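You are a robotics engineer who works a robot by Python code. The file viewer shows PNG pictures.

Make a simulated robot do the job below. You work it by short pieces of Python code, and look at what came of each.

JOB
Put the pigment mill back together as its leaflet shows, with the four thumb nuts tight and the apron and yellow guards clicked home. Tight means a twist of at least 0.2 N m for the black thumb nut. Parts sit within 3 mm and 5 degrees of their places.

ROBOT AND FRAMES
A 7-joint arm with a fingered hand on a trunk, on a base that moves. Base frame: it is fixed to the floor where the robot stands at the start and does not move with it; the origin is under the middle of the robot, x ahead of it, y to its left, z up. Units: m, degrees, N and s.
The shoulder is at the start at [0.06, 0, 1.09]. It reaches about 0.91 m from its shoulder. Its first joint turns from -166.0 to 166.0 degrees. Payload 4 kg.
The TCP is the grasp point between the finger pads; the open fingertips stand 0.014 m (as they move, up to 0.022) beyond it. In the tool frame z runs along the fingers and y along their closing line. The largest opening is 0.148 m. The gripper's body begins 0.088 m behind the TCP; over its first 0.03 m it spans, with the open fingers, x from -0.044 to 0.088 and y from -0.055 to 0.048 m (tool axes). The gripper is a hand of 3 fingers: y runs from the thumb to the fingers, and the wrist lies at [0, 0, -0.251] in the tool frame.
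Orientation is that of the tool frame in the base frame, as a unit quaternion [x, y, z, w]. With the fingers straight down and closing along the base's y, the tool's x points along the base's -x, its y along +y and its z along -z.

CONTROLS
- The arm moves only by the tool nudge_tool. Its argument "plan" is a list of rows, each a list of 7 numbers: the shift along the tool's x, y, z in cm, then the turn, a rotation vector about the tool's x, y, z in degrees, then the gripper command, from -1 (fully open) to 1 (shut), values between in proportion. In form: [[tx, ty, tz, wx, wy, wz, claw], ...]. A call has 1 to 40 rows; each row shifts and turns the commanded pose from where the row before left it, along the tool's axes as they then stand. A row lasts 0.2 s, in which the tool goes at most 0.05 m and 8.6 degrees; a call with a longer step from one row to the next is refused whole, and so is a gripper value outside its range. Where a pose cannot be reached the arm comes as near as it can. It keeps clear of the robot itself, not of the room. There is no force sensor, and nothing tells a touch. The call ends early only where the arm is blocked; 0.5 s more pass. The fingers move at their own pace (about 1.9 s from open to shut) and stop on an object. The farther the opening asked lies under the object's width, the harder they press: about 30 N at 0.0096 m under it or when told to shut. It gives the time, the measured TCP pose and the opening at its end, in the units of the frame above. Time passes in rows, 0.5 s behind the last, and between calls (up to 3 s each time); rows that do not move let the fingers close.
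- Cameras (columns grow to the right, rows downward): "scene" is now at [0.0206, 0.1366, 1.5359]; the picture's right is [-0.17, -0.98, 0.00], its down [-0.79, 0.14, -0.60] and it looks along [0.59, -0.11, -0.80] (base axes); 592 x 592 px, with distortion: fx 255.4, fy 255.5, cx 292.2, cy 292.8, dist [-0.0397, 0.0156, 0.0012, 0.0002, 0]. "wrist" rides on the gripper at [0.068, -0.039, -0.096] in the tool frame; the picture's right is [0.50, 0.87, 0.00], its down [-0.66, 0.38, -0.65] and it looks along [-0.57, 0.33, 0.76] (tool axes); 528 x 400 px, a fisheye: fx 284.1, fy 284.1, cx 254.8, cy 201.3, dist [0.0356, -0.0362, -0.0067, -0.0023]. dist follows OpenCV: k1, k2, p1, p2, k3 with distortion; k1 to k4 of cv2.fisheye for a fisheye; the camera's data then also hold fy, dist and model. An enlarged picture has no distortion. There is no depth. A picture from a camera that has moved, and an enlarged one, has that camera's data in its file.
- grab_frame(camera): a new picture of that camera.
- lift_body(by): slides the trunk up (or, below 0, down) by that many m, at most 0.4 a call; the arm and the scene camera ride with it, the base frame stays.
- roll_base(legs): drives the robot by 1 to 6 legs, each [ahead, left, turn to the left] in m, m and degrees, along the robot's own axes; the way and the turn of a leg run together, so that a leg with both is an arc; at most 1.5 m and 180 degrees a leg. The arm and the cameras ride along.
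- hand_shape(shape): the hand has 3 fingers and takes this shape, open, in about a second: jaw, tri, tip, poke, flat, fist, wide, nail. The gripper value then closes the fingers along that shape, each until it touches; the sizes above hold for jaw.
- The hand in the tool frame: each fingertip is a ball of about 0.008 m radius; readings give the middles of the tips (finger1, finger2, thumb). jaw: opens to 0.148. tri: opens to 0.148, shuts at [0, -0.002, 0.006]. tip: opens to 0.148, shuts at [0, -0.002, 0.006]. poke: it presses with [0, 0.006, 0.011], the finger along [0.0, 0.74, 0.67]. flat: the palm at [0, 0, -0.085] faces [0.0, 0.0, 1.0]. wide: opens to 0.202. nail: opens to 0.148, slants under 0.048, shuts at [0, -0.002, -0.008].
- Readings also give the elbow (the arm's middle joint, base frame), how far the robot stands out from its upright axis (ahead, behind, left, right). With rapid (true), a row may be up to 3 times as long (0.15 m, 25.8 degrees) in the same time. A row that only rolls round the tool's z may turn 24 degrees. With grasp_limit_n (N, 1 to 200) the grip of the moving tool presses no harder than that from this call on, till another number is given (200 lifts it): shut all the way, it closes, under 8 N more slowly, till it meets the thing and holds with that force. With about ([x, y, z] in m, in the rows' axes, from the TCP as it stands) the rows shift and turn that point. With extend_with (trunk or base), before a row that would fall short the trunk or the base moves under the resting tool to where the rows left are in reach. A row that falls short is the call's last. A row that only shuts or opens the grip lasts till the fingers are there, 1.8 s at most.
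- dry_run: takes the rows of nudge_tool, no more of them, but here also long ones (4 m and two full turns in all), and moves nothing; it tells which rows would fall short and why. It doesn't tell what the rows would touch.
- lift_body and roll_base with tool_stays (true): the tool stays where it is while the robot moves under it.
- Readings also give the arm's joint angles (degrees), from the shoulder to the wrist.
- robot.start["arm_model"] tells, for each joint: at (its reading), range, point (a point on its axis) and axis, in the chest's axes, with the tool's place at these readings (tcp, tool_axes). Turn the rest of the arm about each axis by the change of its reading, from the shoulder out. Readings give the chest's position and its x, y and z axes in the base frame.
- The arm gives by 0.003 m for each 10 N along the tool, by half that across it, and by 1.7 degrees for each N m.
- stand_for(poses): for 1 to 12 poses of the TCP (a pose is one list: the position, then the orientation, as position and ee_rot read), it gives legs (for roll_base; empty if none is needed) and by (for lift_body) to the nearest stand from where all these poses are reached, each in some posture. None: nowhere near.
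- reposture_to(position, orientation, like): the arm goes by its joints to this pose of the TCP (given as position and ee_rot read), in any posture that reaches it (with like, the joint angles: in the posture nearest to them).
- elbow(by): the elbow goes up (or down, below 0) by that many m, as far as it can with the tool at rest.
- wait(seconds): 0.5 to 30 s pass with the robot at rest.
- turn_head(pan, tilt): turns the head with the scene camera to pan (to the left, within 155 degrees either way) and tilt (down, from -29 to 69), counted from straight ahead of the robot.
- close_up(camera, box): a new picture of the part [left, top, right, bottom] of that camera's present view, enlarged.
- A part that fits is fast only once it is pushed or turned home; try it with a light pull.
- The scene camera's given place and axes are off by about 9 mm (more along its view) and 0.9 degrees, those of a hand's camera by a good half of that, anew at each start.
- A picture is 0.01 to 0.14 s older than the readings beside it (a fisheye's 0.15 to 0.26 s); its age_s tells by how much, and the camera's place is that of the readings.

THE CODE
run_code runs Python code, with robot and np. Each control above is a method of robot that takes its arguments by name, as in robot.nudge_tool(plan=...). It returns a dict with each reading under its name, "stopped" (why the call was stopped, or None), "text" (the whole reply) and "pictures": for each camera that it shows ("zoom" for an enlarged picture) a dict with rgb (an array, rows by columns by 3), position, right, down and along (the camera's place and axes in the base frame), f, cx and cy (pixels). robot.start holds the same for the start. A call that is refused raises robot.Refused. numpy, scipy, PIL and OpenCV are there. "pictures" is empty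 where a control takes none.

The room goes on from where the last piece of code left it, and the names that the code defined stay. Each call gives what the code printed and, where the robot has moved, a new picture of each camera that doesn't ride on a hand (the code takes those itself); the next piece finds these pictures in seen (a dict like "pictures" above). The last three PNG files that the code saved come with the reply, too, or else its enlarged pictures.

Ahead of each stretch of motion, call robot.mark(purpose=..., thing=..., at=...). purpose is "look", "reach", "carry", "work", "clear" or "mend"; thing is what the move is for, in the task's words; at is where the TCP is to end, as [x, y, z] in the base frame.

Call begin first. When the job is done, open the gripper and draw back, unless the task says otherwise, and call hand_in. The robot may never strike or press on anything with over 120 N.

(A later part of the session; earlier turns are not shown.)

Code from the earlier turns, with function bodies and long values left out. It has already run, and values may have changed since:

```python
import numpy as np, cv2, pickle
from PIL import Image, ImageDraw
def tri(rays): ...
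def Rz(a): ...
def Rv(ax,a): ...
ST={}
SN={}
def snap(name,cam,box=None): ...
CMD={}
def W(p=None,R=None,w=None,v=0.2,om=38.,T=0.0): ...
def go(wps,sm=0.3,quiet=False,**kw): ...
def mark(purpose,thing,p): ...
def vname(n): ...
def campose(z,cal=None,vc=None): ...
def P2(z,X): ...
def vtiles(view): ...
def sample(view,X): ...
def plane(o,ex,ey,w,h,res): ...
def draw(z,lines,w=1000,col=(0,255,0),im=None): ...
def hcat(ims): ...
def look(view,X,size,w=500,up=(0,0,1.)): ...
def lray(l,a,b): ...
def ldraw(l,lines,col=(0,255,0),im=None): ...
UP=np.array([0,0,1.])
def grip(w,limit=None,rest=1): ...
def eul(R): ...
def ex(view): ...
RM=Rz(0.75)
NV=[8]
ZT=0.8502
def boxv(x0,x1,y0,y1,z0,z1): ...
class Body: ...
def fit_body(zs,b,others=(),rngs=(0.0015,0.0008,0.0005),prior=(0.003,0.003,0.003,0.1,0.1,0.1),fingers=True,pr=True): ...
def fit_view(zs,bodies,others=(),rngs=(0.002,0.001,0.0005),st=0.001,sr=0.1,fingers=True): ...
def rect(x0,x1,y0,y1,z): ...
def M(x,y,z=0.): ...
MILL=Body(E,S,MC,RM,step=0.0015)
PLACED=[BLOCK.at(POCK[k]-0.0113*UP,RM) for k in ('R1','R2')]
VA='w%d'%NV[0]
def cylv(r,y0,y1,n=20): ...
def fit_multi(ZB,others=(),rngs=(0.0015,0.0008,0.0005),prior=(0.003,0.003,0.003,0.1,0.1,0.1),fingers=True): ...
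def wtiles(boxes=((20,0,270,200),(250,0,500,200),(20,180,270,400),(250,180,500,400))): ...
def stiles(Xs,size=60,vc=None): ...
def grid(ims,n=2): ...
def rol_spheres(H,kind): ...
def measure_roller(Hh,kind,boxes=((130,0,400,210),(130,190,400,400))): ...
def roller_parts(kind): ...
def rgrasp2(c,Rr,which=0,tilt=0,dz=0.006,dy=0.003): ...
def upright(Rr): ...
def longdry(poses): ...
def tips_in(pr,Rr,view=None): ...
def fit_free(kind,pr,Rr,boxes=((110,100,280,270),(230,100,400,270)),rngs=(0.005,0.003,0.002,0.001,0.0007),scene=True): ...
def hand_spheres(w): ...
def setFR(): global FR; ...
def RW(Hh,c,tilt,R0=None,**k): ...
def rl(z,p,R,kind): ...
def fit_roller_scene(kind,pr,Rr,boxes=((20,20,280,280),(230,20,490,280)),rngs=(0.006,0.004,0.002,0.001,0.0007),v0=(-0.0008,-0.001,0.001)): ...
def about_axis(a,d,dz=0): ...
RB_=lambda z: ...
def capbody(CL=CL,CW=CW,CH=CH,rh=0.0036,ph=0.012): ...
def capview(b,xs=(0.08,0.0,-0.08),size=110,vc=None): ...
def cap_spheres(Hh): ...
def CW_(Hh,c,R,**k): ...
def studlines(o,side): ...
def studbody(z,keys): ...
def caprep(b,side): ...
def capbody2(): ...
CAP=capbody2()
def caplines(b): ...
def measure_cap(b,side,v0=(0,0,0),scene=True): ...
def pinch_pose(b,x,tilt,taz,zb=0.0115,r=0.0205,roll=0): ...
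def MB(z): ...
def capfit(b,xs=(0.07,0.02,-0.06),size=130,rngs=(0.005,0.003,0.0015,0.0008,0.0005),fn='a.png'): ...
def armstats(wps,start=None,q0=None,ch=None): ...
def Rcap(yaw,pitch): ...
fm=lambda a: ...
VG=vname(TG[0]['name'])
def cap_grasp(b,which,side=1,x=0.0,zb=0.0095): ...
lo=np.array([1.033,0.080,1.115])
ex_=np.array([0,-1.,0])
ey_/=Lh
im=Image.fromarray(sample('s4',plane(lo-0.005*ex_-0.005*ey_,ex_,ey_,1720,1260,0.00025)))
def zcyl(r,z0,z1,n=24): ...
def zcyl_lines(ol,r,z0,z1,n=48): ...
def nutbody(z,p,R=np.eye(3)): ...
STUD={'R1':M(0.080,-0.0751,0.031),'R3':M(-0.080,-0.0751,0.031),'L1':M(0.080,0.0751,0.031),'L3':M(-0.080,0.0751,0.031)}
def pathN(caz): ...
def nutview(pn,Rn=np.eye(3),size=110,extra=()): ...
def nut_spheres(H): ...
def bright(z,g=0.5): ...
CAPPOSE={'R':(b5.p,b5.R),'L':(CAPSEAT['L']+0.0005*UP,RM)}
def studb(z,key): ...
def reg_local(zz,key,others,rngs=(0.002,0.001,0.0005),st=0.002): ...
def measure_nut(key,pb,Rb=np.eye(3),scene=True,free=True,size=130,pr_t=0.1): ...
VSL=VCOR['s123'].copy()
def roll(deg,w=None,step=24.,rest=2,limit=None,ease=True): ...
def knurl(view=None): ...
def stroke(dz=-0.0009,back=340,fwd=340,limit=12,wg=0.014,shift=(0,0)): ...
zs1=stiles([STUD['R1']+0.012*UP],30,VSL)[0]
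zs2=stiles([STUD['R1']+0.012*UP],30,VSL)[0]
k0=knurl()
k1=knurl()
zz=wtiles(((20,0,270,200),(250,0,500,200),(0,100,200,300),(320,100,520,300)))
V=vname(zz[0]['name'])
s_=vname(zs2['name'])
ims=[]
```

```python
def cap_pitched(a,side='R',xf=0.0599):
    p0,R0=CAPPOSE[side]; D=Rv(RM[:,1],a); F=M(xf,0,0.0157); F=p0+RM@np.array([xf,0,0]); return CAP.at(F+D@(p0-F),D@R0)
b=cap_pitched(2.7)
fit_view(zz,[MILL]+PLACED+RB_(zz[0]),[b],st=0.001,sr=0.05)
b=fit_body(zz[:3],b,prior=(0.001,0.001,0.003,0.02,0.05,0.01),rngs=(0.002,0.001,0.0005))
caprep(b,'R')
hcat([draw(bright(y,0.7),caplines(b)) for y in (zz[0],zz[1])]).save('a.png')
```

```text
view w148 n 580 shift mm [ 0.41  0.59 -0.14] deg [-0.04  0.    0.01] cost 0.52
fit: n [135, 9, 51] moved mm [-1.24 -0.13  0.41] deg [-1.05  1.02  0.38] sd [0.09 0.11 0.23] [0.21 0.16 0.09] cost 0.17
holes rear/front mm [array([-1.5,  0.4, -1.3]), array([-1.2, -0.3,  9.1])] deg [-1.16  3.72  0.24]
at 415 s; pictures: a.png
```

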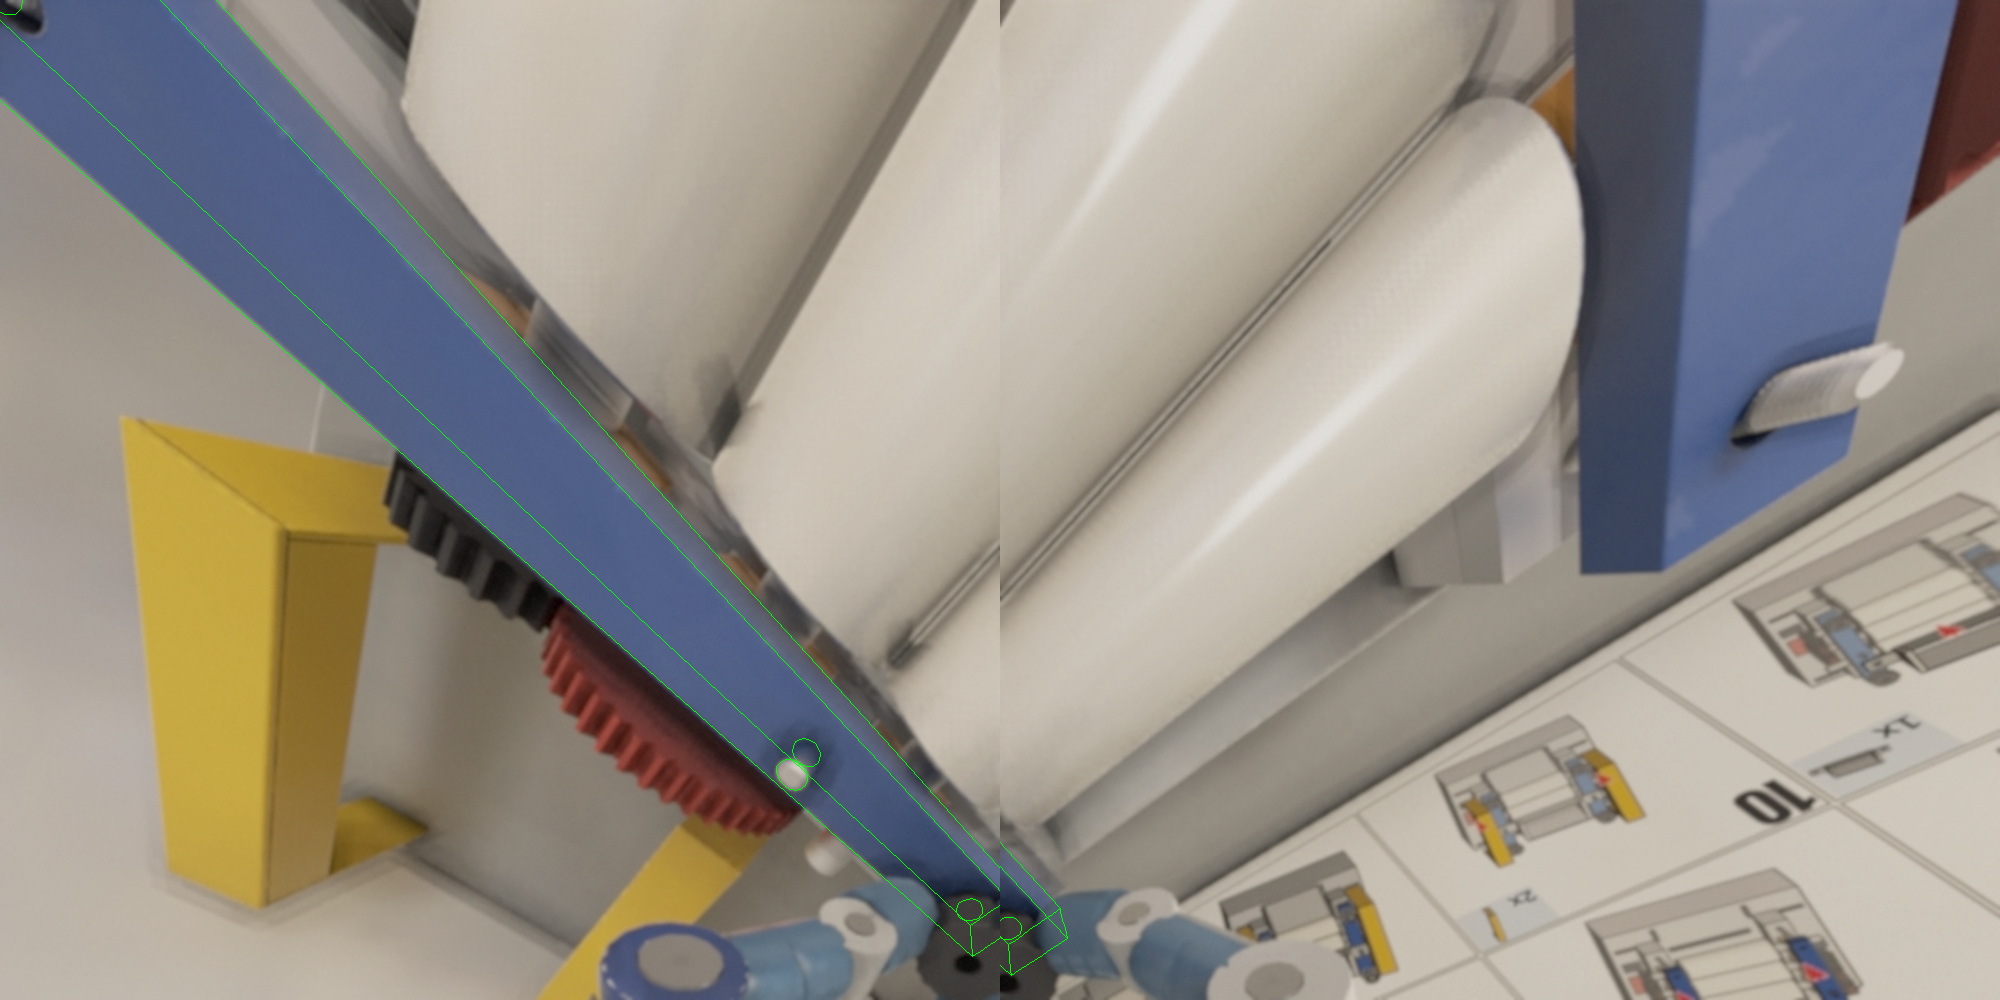

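```python
mark('mend','black thumb nut',CMD['p'])
grip(0.037,rest=0)
roll(215,rest=0)
go([W(CMD['p']+np.array([0,0,0.0004]),None,w=0.032,T=0.2)],sm=0.0,quiet=True)
grip(0.014,12,rest=1)
roll(-330); print(ST['joint angles'])
zz=wtiles(((130,0,400,200),(330,0,528,170)))
b=cap_pitched(0.2)
fit_view(zz,[MILL]+PLACED+RB_(zz[0]),[b],st=0.001,sr=0.05)
b=fit_body(zz,b,prior=(0.001,0.001,0.003,0.02,0.05,0.01),rngs=(0.003,0.002,0.001,0.0005))
caprep(b,'R')
hcat([draw(bright(y,0.7),caplines(b)) for y in (zz[0],zz[1])]).save('a.png')
```

```text
t 416.2 width 0.0363 r [0.0262 0.0264 0.026 ] z [0.0066 0.0062 0.0064] None
err mm [ 0.9978 -0.0389 -0.6066] deg [ 0.124  -0.1928 -0.1207]
err mm [ 0.8383 -0.8228 -0.5066] deg [ 0.124  -0.1928 -0.1207]
t 421.8 width 0.0237 r [0.0181 0.0191 0.0156] z [0.0048 0.0051 0.0051] None
err mm [-0.5137 -0.4457  0.4934] deg [-0.3275 -0.1048  0.0657]
[22.7, 24.5, -5.2, 93.8, 2.1, 61.7, -165.3]
exact-cmd mm [ 1.41 -0.67  0.79] deg [-0.31 -0.03 -0.05]
view w149 n 735 shift mm [0.22 0.24 0.6 ] deg [-0.07 -0.07  0.11] cost 0.55
fit: n [81, 137] moved mm [-0.21  0.69 -0.18] deg [ 0.99 -0.13  0.2 ] sd [0.12 0.12 0.2 ] [0.29 0.11 0.07] cost 0.29
holes rear/front mm [array([-0.4,  1. ,  0.7]), array([-0.4,  0.7,  0.8])] deg [0.87 0.04 0.12]
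at 426 s; pictures: scene, a.png
```

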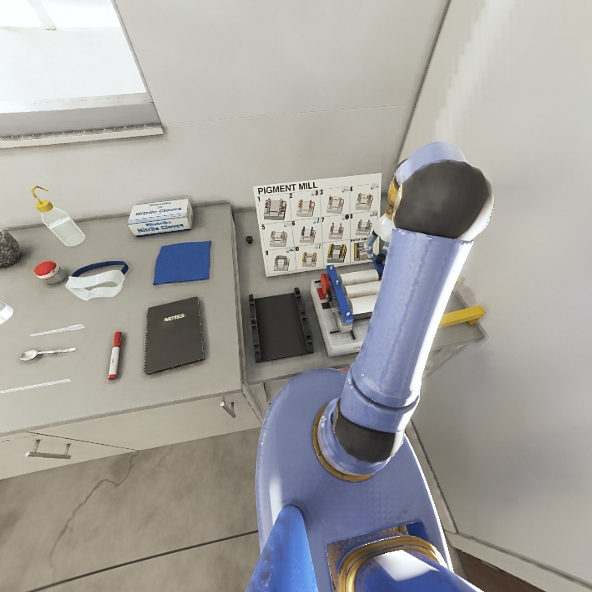

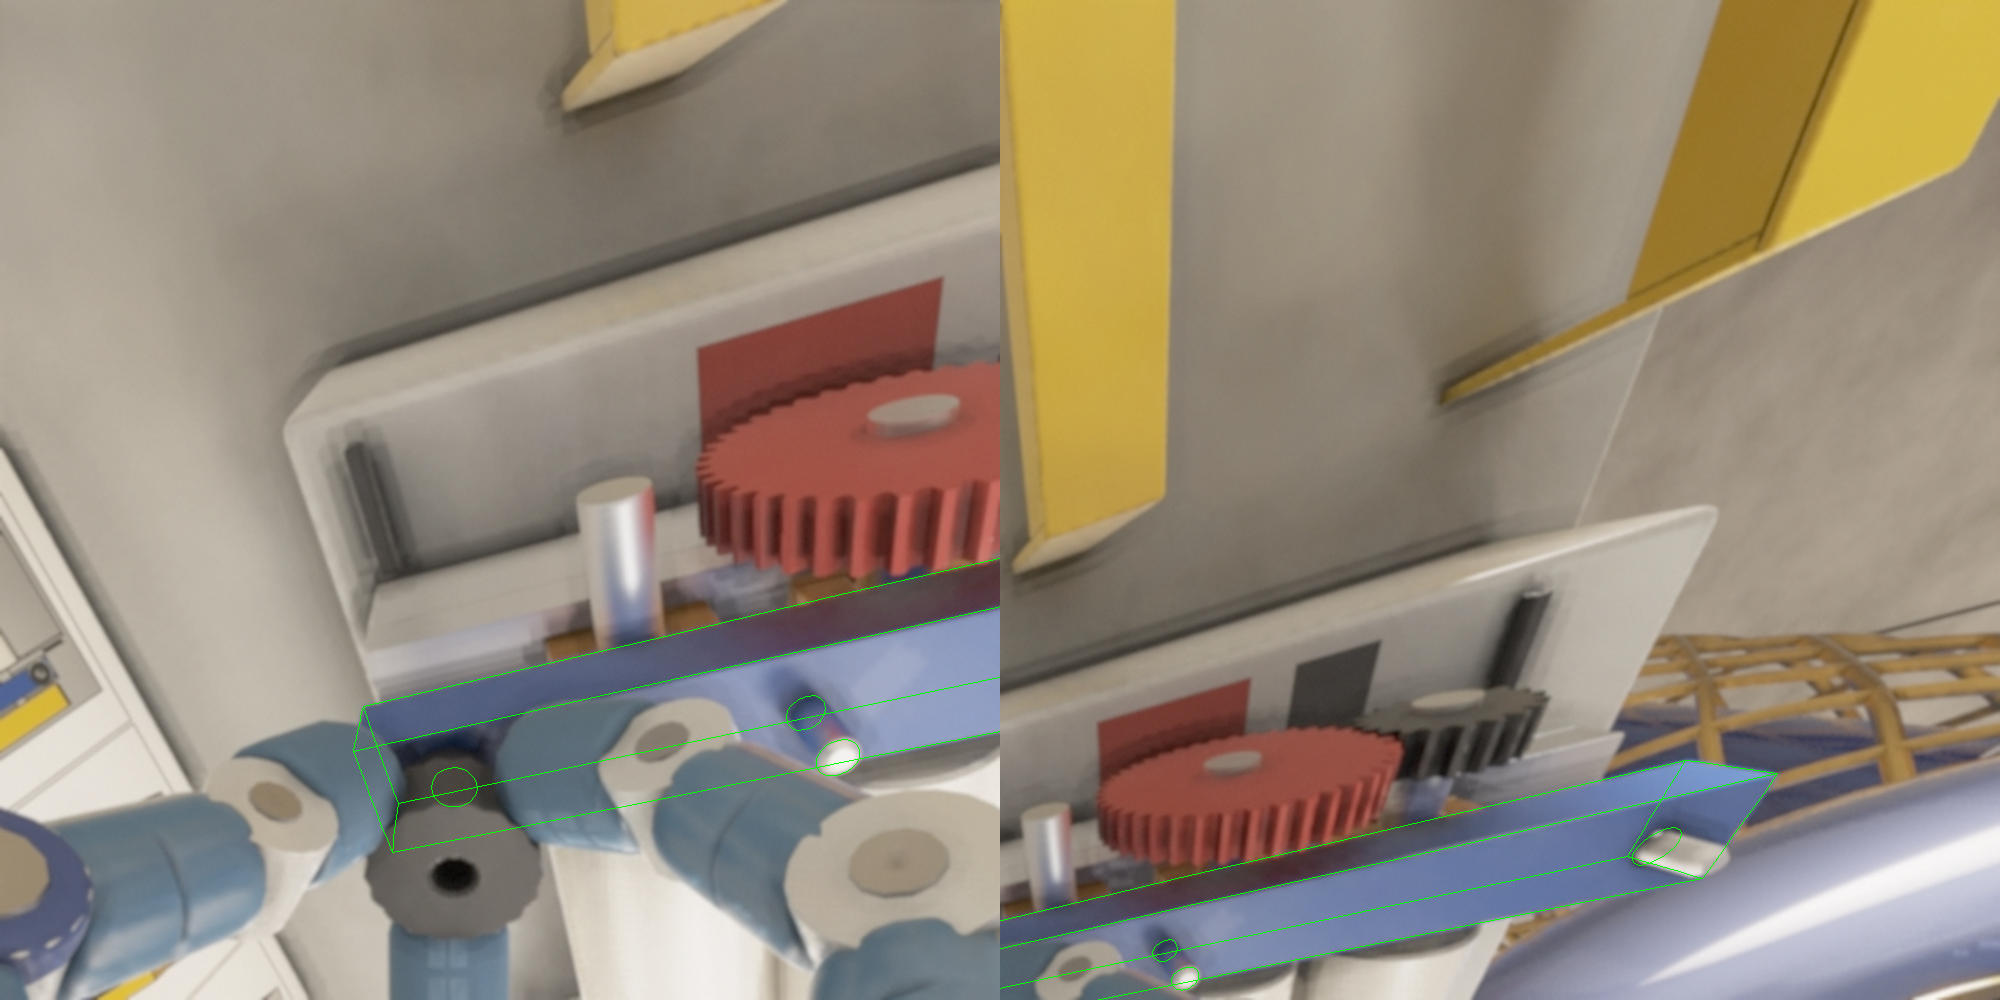

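```python
VG2=vname(zz[0]['name'])
for bx in ((230,0,340,90),(330,0,450,100),(400,0,510,110)): snap('%s_%d'%(VG2,len(vtiles(VG2))),'wrist',bx)
print(VA,VG,[ (z['name'],z['box']) for z in vtiles(VA)])
pa=np.array([1.2,-0.01,0.875])
cand=[]
for n,z in SN.items():
    if z['cam']=='wrist' and '_' not in n and n!='now':
        o,R=campose(z); d=pa-o
        if o[0]>0.9 and o[1]>-0.4: cand.append((n,o.round(3),np.degrees(np.arccos(R[:,2]@d/np.linalg.norm(d))).round(0),len(vtiles(n))))
for c in cand: print(c)
hcat([draw(SN[VA],[],1000),look(VA,pa,0.3,757)['im']]).save('a.png')
```

```text
w41 s110 [('w41', None), ('w41_0', (185, 90, 325, 270)), ('w41_2', (180, 20, 330, 170)), ('w41_3', (250, 150, 370, 270)), ('w41_4', (300, 0, 440, 100)), ('w41_5', (300, 80, 440, 190)), ('w41_6', (400, 50, 470, 120))]
('w2', array([ 0.973, -0.28 ,  1.403]), np.float64(38.0), 32)
('w3', array([ 0.978, -0.282,  1.403]), np.float64(38.0), 26)
('w41', array([1.113, 0.139, 1.009]), np.float64(34.0), 7)
('w42', array([1.132, 0.13 , 0.98 ]), np.float64(34.0), 2)
('w43', array([1.132, 0.13 , 0.98 ]), np.float64(34.0), 2)
('w44', array([1.13 , 0.132, 0.992]), np.float64(32.0), 2)
('w45', array([1.126, 0.142, 0.984]), np.float64(29.0), 2)
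('w46', array([1.126, 0.142, 0.984]), np.float64(29.0), 2)
('w47', array([1.134, 0.137, 0.974]), np.float64(31.0), 2)
('w48', array([1.134, 0.136, 0.972]), np.float64(31.0), 2)
('w49', array([1.131, 0.138, 0.982]), np.float64(29.0), 2)
at 426 s; pictures: a.png
```

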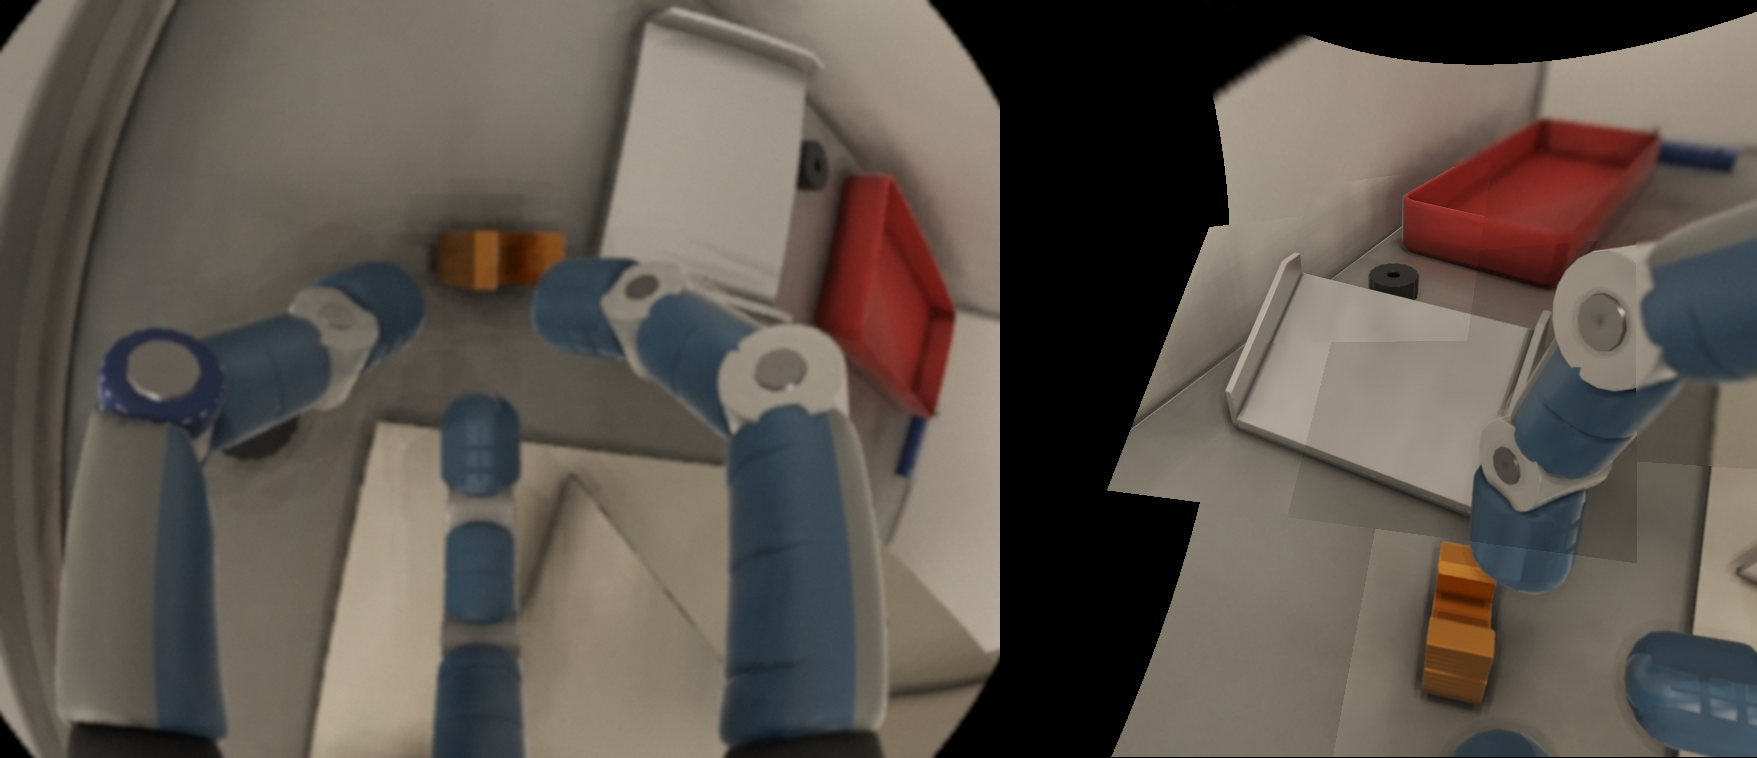

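```python
ims=[look(v,pa,0.16,660)['im'] for v in ('w3','w2','w41','w45','w48','w49')]
grid(ims,3).save('a.png')
# leaflet panels 8, 10, final and top view from the sharpest views
best=[]
for n,z in SN.items():
    if z['box'] is not None:
        o,R=campose(z); X=lo+ex_*0.36+ey_*0.25; 
        if (X-o)@R[:,2]>0.05:
            q=P2(z,X)[0]; h,w=z['rgb'].shape[:2]
            if 10<q[0]<w-10 and 10<q[1]<h-10: best.append((z['f']/np.linalg.norm(X-o),n))
print(sorted(best)[-10:])
im=Image.fromarray(sample('s4',plane(lo+0.21*ex_+0.115*ey_,ex_,ey_,1750,1550,0.00012))); im.save('b.png')
```

```text
Traceback (most recent call last):
  File "code279", line 6, in <module>
    if z['box'] is not None:
       ~^^^^^^^
KeyError: 'box'
at 426 s; pictures: a.png
```

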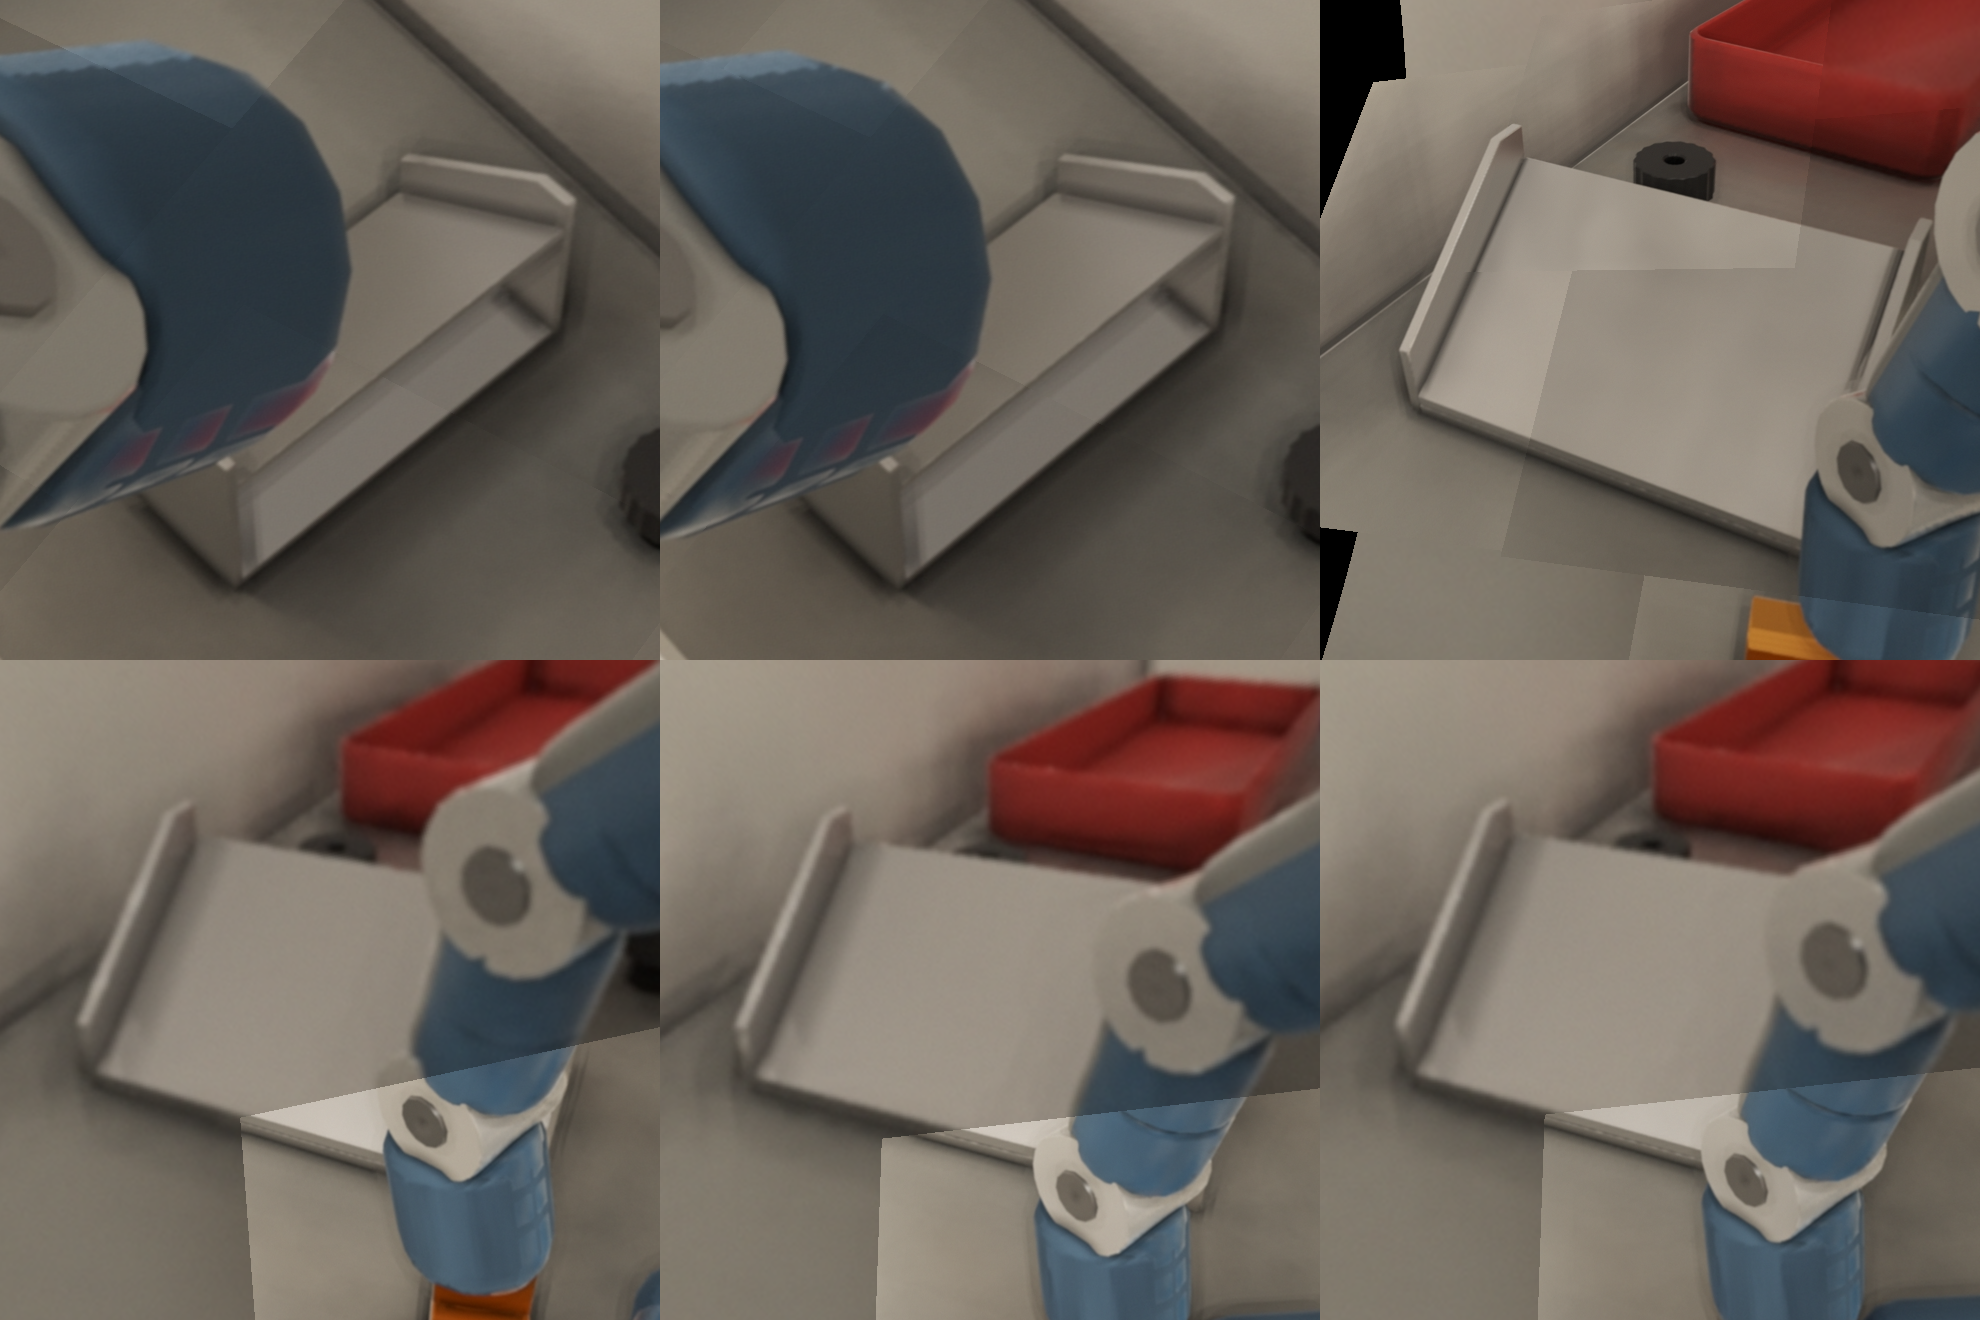

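```python
g2=np.array([0.711,-0.436,0.90]); g1=np.array([0.59,-0.437,0.90])
L2=[look(v,g2,0.24,660) for v in (VG,'w148',VG2,'w3','w27','w1')]
L1=[look(v,g1,0.24,660) for v in (VG,'w148',VG2,'w3','w27','w1')]
grid([l['im'] for l in L2],3).save('a.png'); grid([l['im'] for l in L1],3).save('b.png')
for l in L2: print(l['view'],l['o'])
```

```text
s110 [ 0.2884 -0.1139  1.5512]
w148 [ 0.7116 -0.2164  1.0992]
w149 [ 0.7504 -0.3347  1.1011]
w3 [ 0.9779 -0.2819  1.4031]
w27 [ 1.052  -0.4712  1.0464]
w1 [ 0.7006 -0.2022  1.4028]
at 426 s; pictures: a.png, b.png
```

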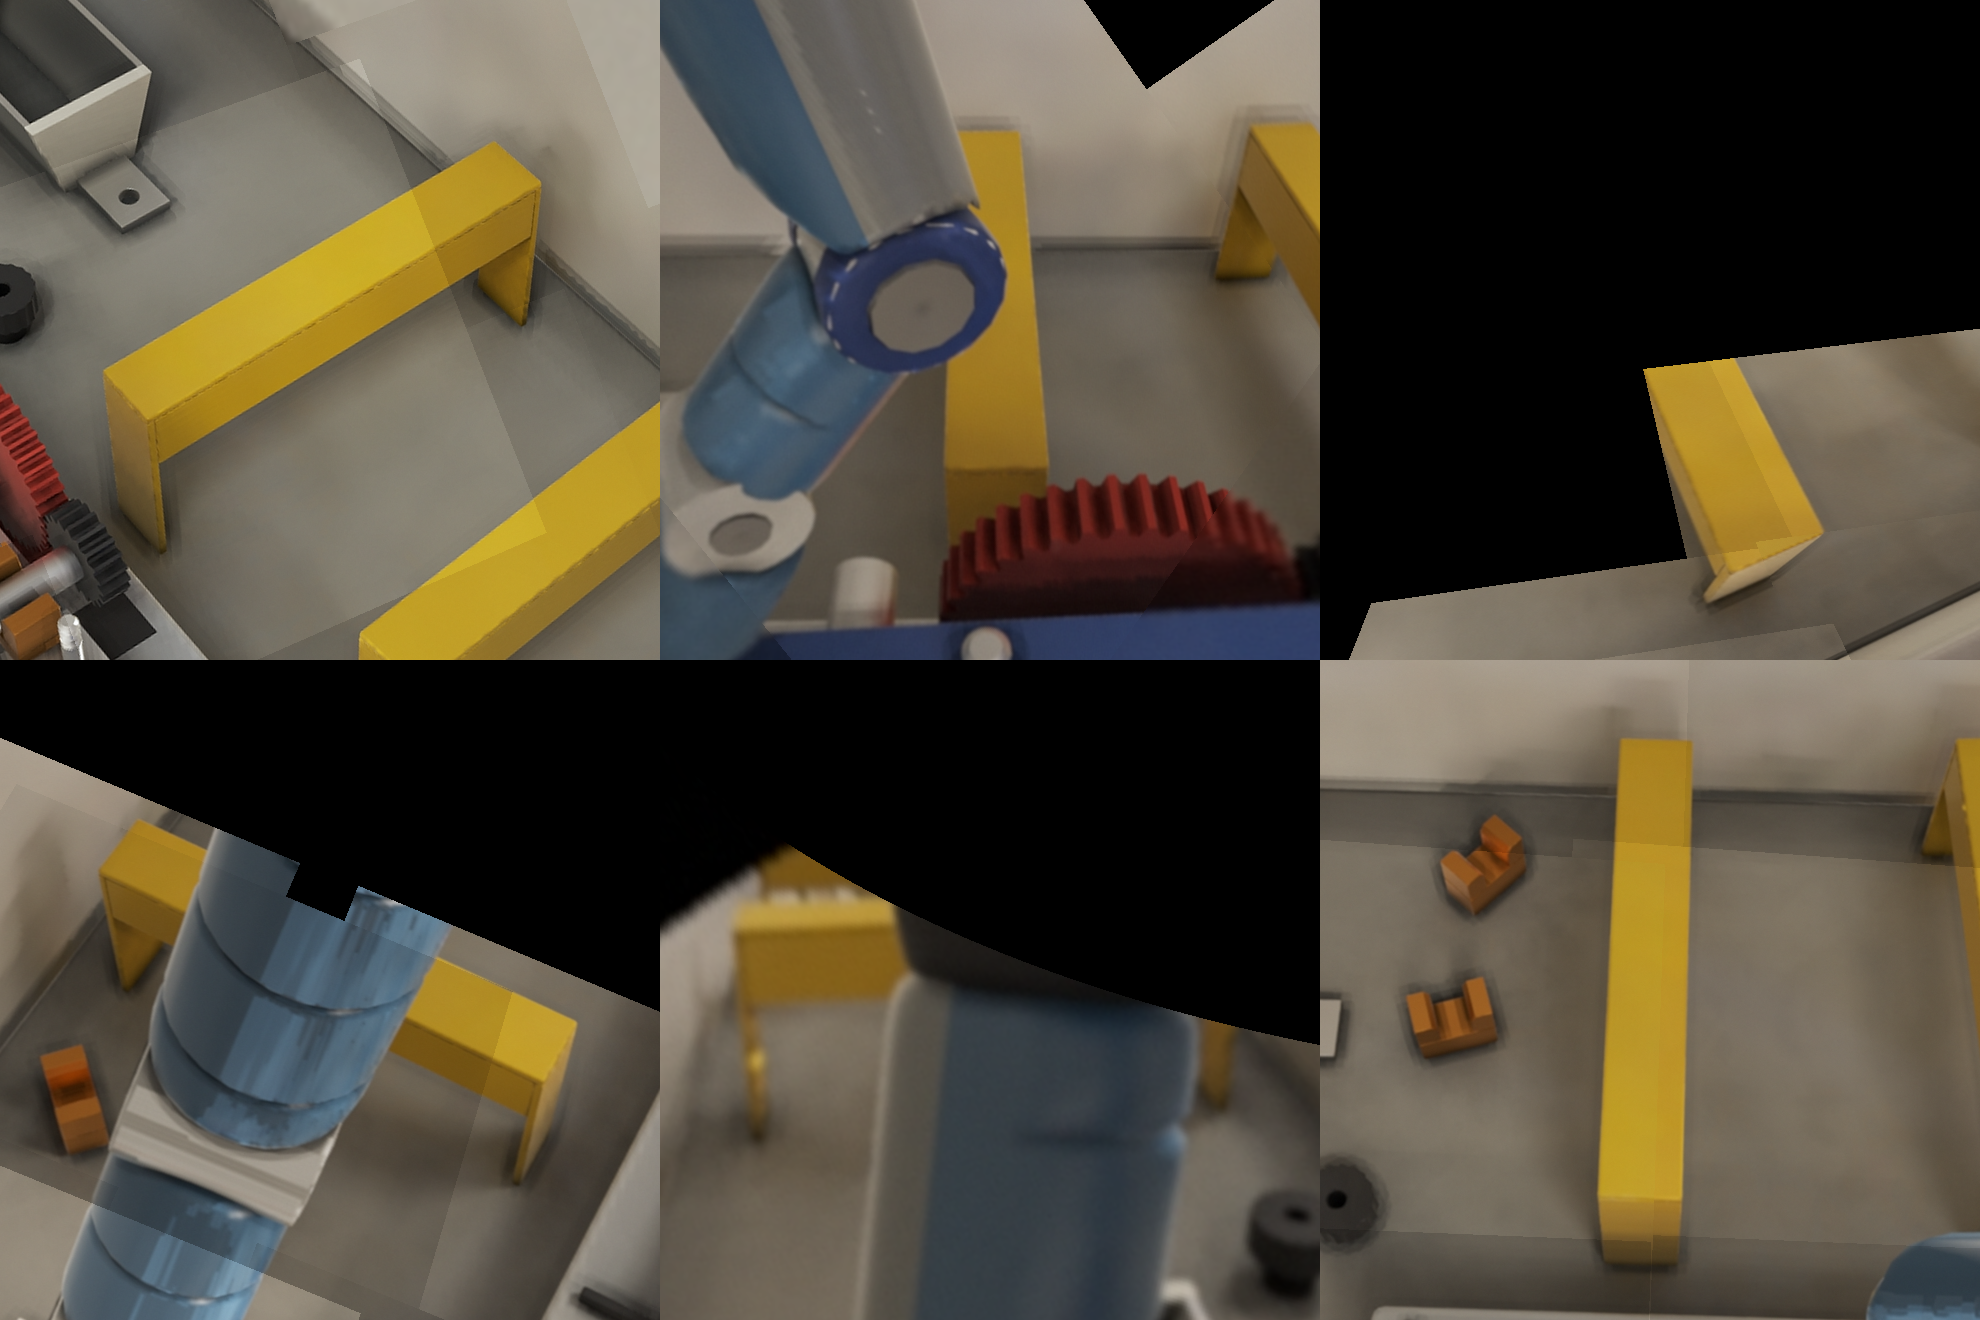

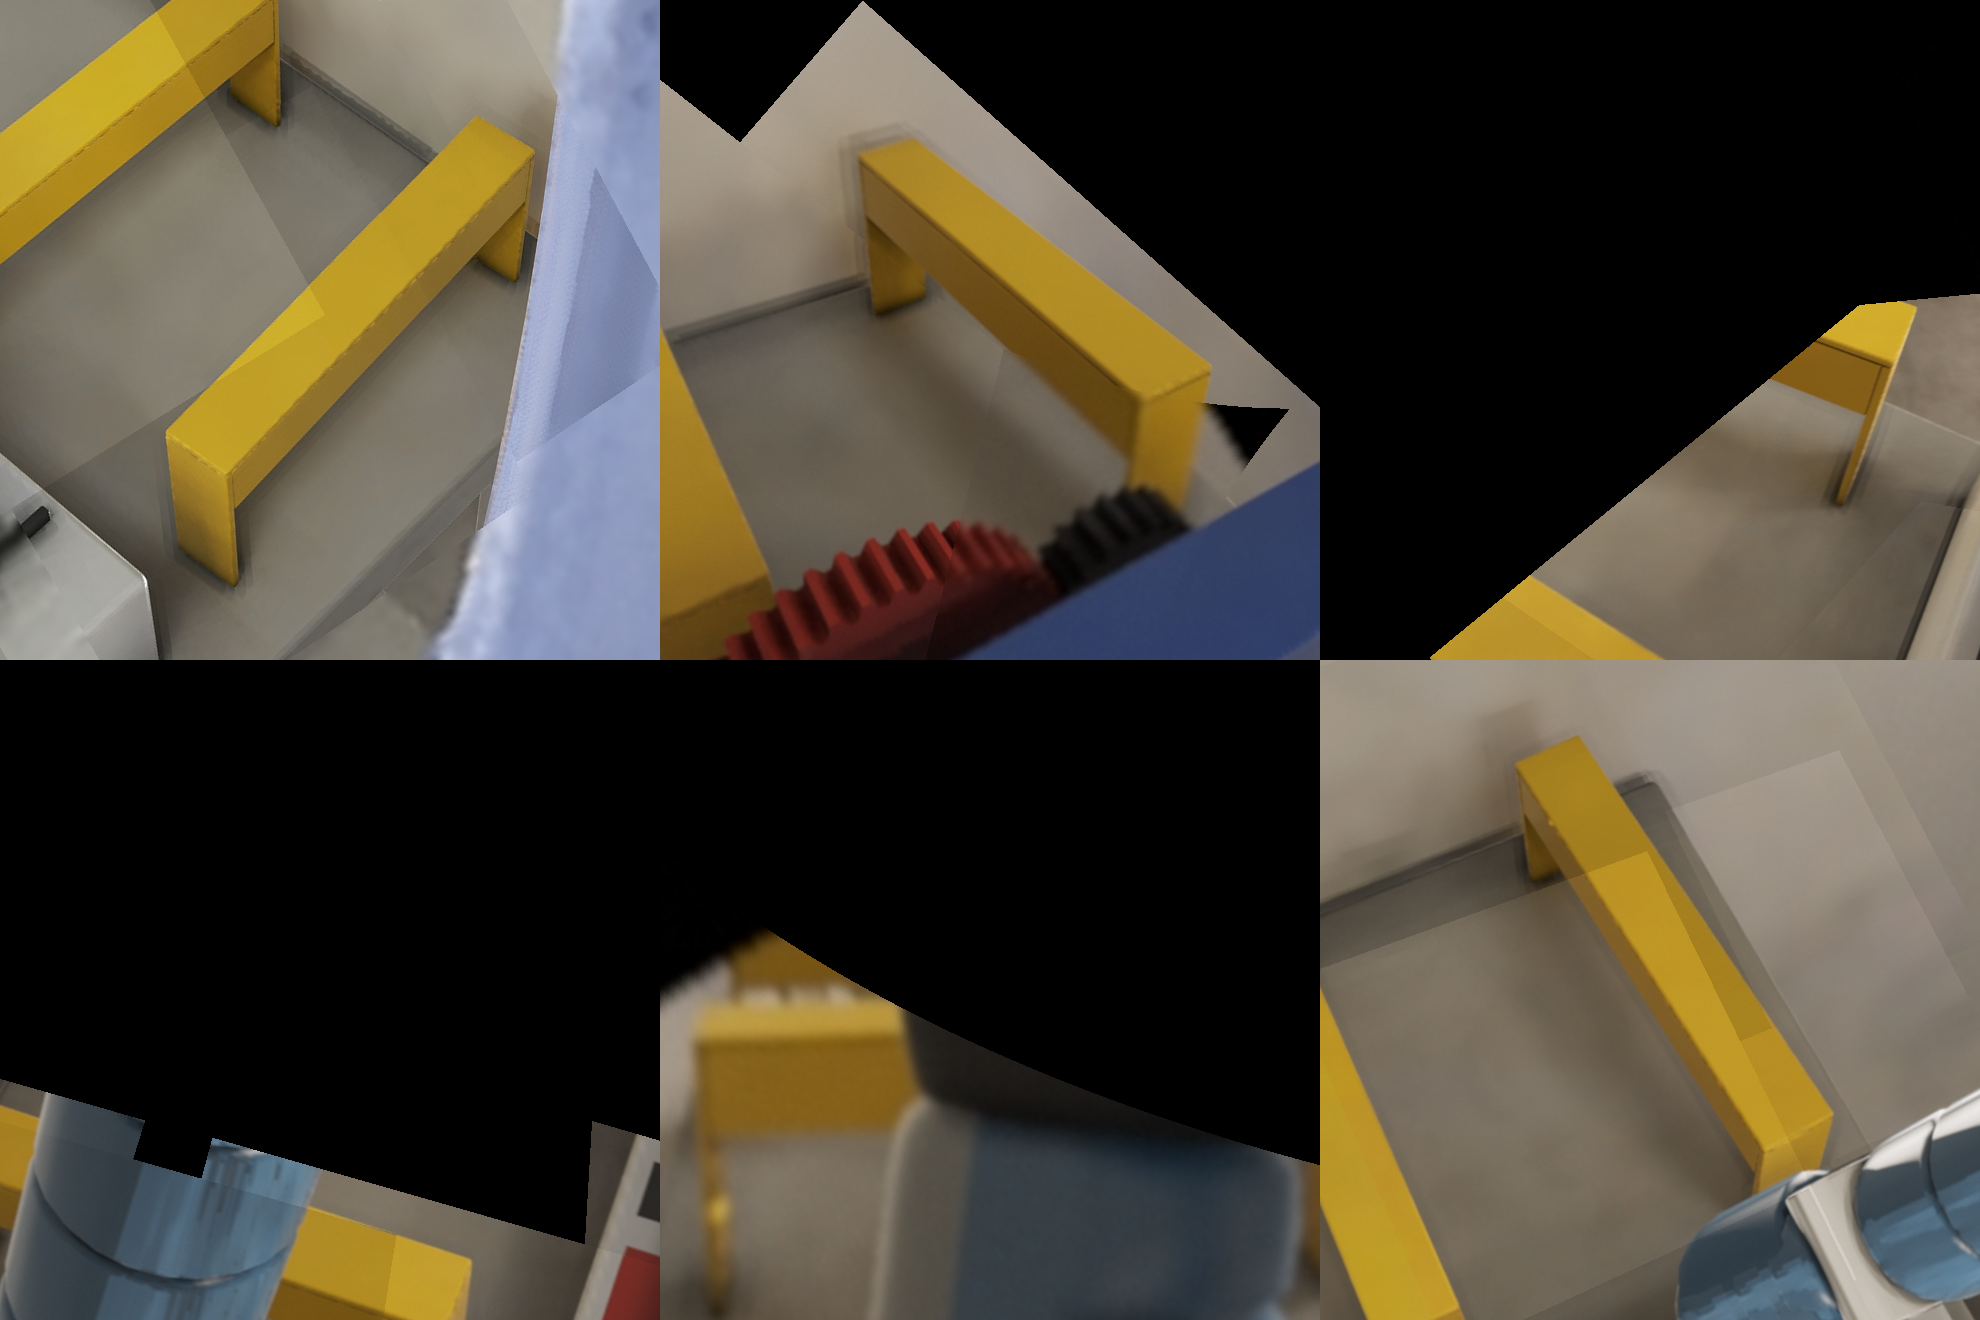

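```python
def T_(*obs):
    X,r=tri([lray(l,a,b) for l,a,b in obs]); return X,np.round(1000*np.array(r),1)
off=lambda i,a,b:(a-660*(i%3),b-660*(i//3))
def O2(i,a,b): return (L2[i],)+off(i,a,b)
def O1(i,a,b): return (L1[i],)+off(i,a,b)
print('g2 near +u',T_(O2(0,105,372),O2(1,945,467),O2(2,1717,571),O2(3,540,1080),O2(5,1598,1196)))
print('g2 near -u',T_(O2(0,149,420),O2(1,1048,467),O2(2,1822,534),O2(3,576,1022),O2(5,1682,1199)))
print('g2 far +u',T_(O2(0,494,142),O2(3,101,871),O2(5,1621,740)))
print('g2 far -u',T_(O2(0,541,182),O2(1,1020,132),O2(3,139,822),O2(5,1692,742)))
print('g1 near +u',T_(O1(0,167,432),O1(1,1140,402),O1(2,1893,364),O1(5,1761,1152)))
print('g1 near -u',T_(O1(0,227,474),O1(1,1211,371),O1(2,1916,308),O1(5,1832,1113)))
print('g1 far +u',T_(O1(0,479,117),O1(1,859,156),O1(5,1517,765)))
print('g1 far -u',T_(O1(0,534,150),O1(1,913,140),O1(5,1578,736)))
print('g2 skirt',T_(O2(0,160,462),O2(0,160,462+1e-3)) if 0 else '')
print('g1 skirt bottom near +u',T_(O1(1,1131,466),O1(2,1866,413)))
print('g1 foot near +u',T_(O1(0,180,548),O1(2,1843,504)))
```

```text
g2 near +u (array([ 0.7239, -0.349 ,  0.9302]), array([0.5, 1.1, 2.5, 1.2, 0.7]))
g2 near -u (array([ 0.6968, -0.3482,  0.9312]), array([0.4, 0.7, 0.8, 0.3, 0.1]))
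g2 far +u (array([ 0.7253, -0.5227,  0.9314]), array([0.6, 0.5, 0.2]))
g2 far -u (array([ 0.6992, -0.5233,  0.9314]), array([0.6, 1.1, 1.1, 0.4]))
g1 near +u (array([ 0.5883, -0.3539,  0.9309]), array([0.8, 0.4, 0.6, 1.2]))
g1 near -u (array([ 0.5616, -0.3558,  0.9307]), array([0.5, 0.5, 0.5, 0.6]))
g1 far +u (array([ 0.6007, -0.5289,  0.9307]), array([0.5, 0.4, 0.8]))
g1 far -u (array([ 0.5754, -0.5307,  0.9312]), array([0.3, 0.2, 0.5]))
g2 skirt 
g1 skirt bottom near +u (array([ 0.5858, -0.3564,  0.9024]), array([0.3, 0.3]))
g1 foot near +u (array([ 0.5872, -0.3535,  0.8506]), array([0., 0.]))
at 426 s; pictures: none, as the robot has not moved
```

```python
GL,GW,GH,GS,GT=0.0875,0.0134,0.0808,0.028,0.0028
def guardbody():
    E=rect(-GL,GL,-GW,GW,GH)
    for s in (1,-1):
        E+=[((-GL+GT,s*GW,GH-GS),(GL-GT,s*GW,GH-GS))]
        for t in (1,-1): E+=[((t*GL,s*GW,0),(t*GL,s*GW,GH)),((t*(GL-GT),s*GW,0),(t*(GL-GT),s*GW,GH-GS))]
        E+=[((s*GL,-GW,0),(s*GL,GW,0)),((s*(GL-GT),-GW,0),(s*(GL-GT),GW,0))]
    S=[boxv(-GL,GL,-GW,GW,GH-GS,GH),boxv(-GL,-GL+GT,-GW,GW,0,GH),boxv(GL-GT,GL,-GW,GW,0,GH)]
    return Body(E,S,step=0.002)
GUARD=guardbody()
# guard frame: x toward the far (-v) end
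GP={'g2':(np.array([0.7113,-0.4358,ZT]),Rz(-89.3)),'g1':(np.array([0.5815,-0.4423,ZT]),Rz(-85.7))}
ims=[]
for k in GP:
    zs=[z for v in (VG,'w148',VG2,'w1') for z in vtiles(v) if z.get('box') is not None]
    b=fit_body(zs,GUARD.at(*GP[k]),MB(zs[0]),prior=(0.002,0.002,0.0003,0.002,0.002,0.03))
    GP[k]=(b.p,Rz(eul(b.R)[2])); print(k,b.p,eul(b.R))
    for v in (VG,'w148','w1'): ims.append(ldraw(look(v,b.p+0.045*UP,0.22,660),b.lines()))
grid(ims,3).save('a.png')
```

```text
fit: n [213, 191, 92, 62, 98, 100, 110, 143, 45, 26, 21, 65, 105, 243, 41, 120, 307] moved mm [-0.05  0.59  1.4 ] deg [-0.24 -0.05 -0.18] sd [0.05 0.03 0.06] [0.03 0.05 0.02] cost 0.46
g2 [ 0.7112 -0.4352  0.8516] [  0.04  -0.25 -89.48]
fit: n [10, 18, 203, 158, 187, 41, 132, 130, 81, 150, 155, 158, 241] moved mm [ 0.44  0.43 -0.07] deg [-0.04 -0.16  0.2 ] sd [0.06 0.04 0.05] [0.03 0.04 0.02] cost 0.36
g1 [ 0.5819 -0.4419  0.8501] [  0.16  -0.06 -85.5 ]
at 426 s; pictures: a.png
```

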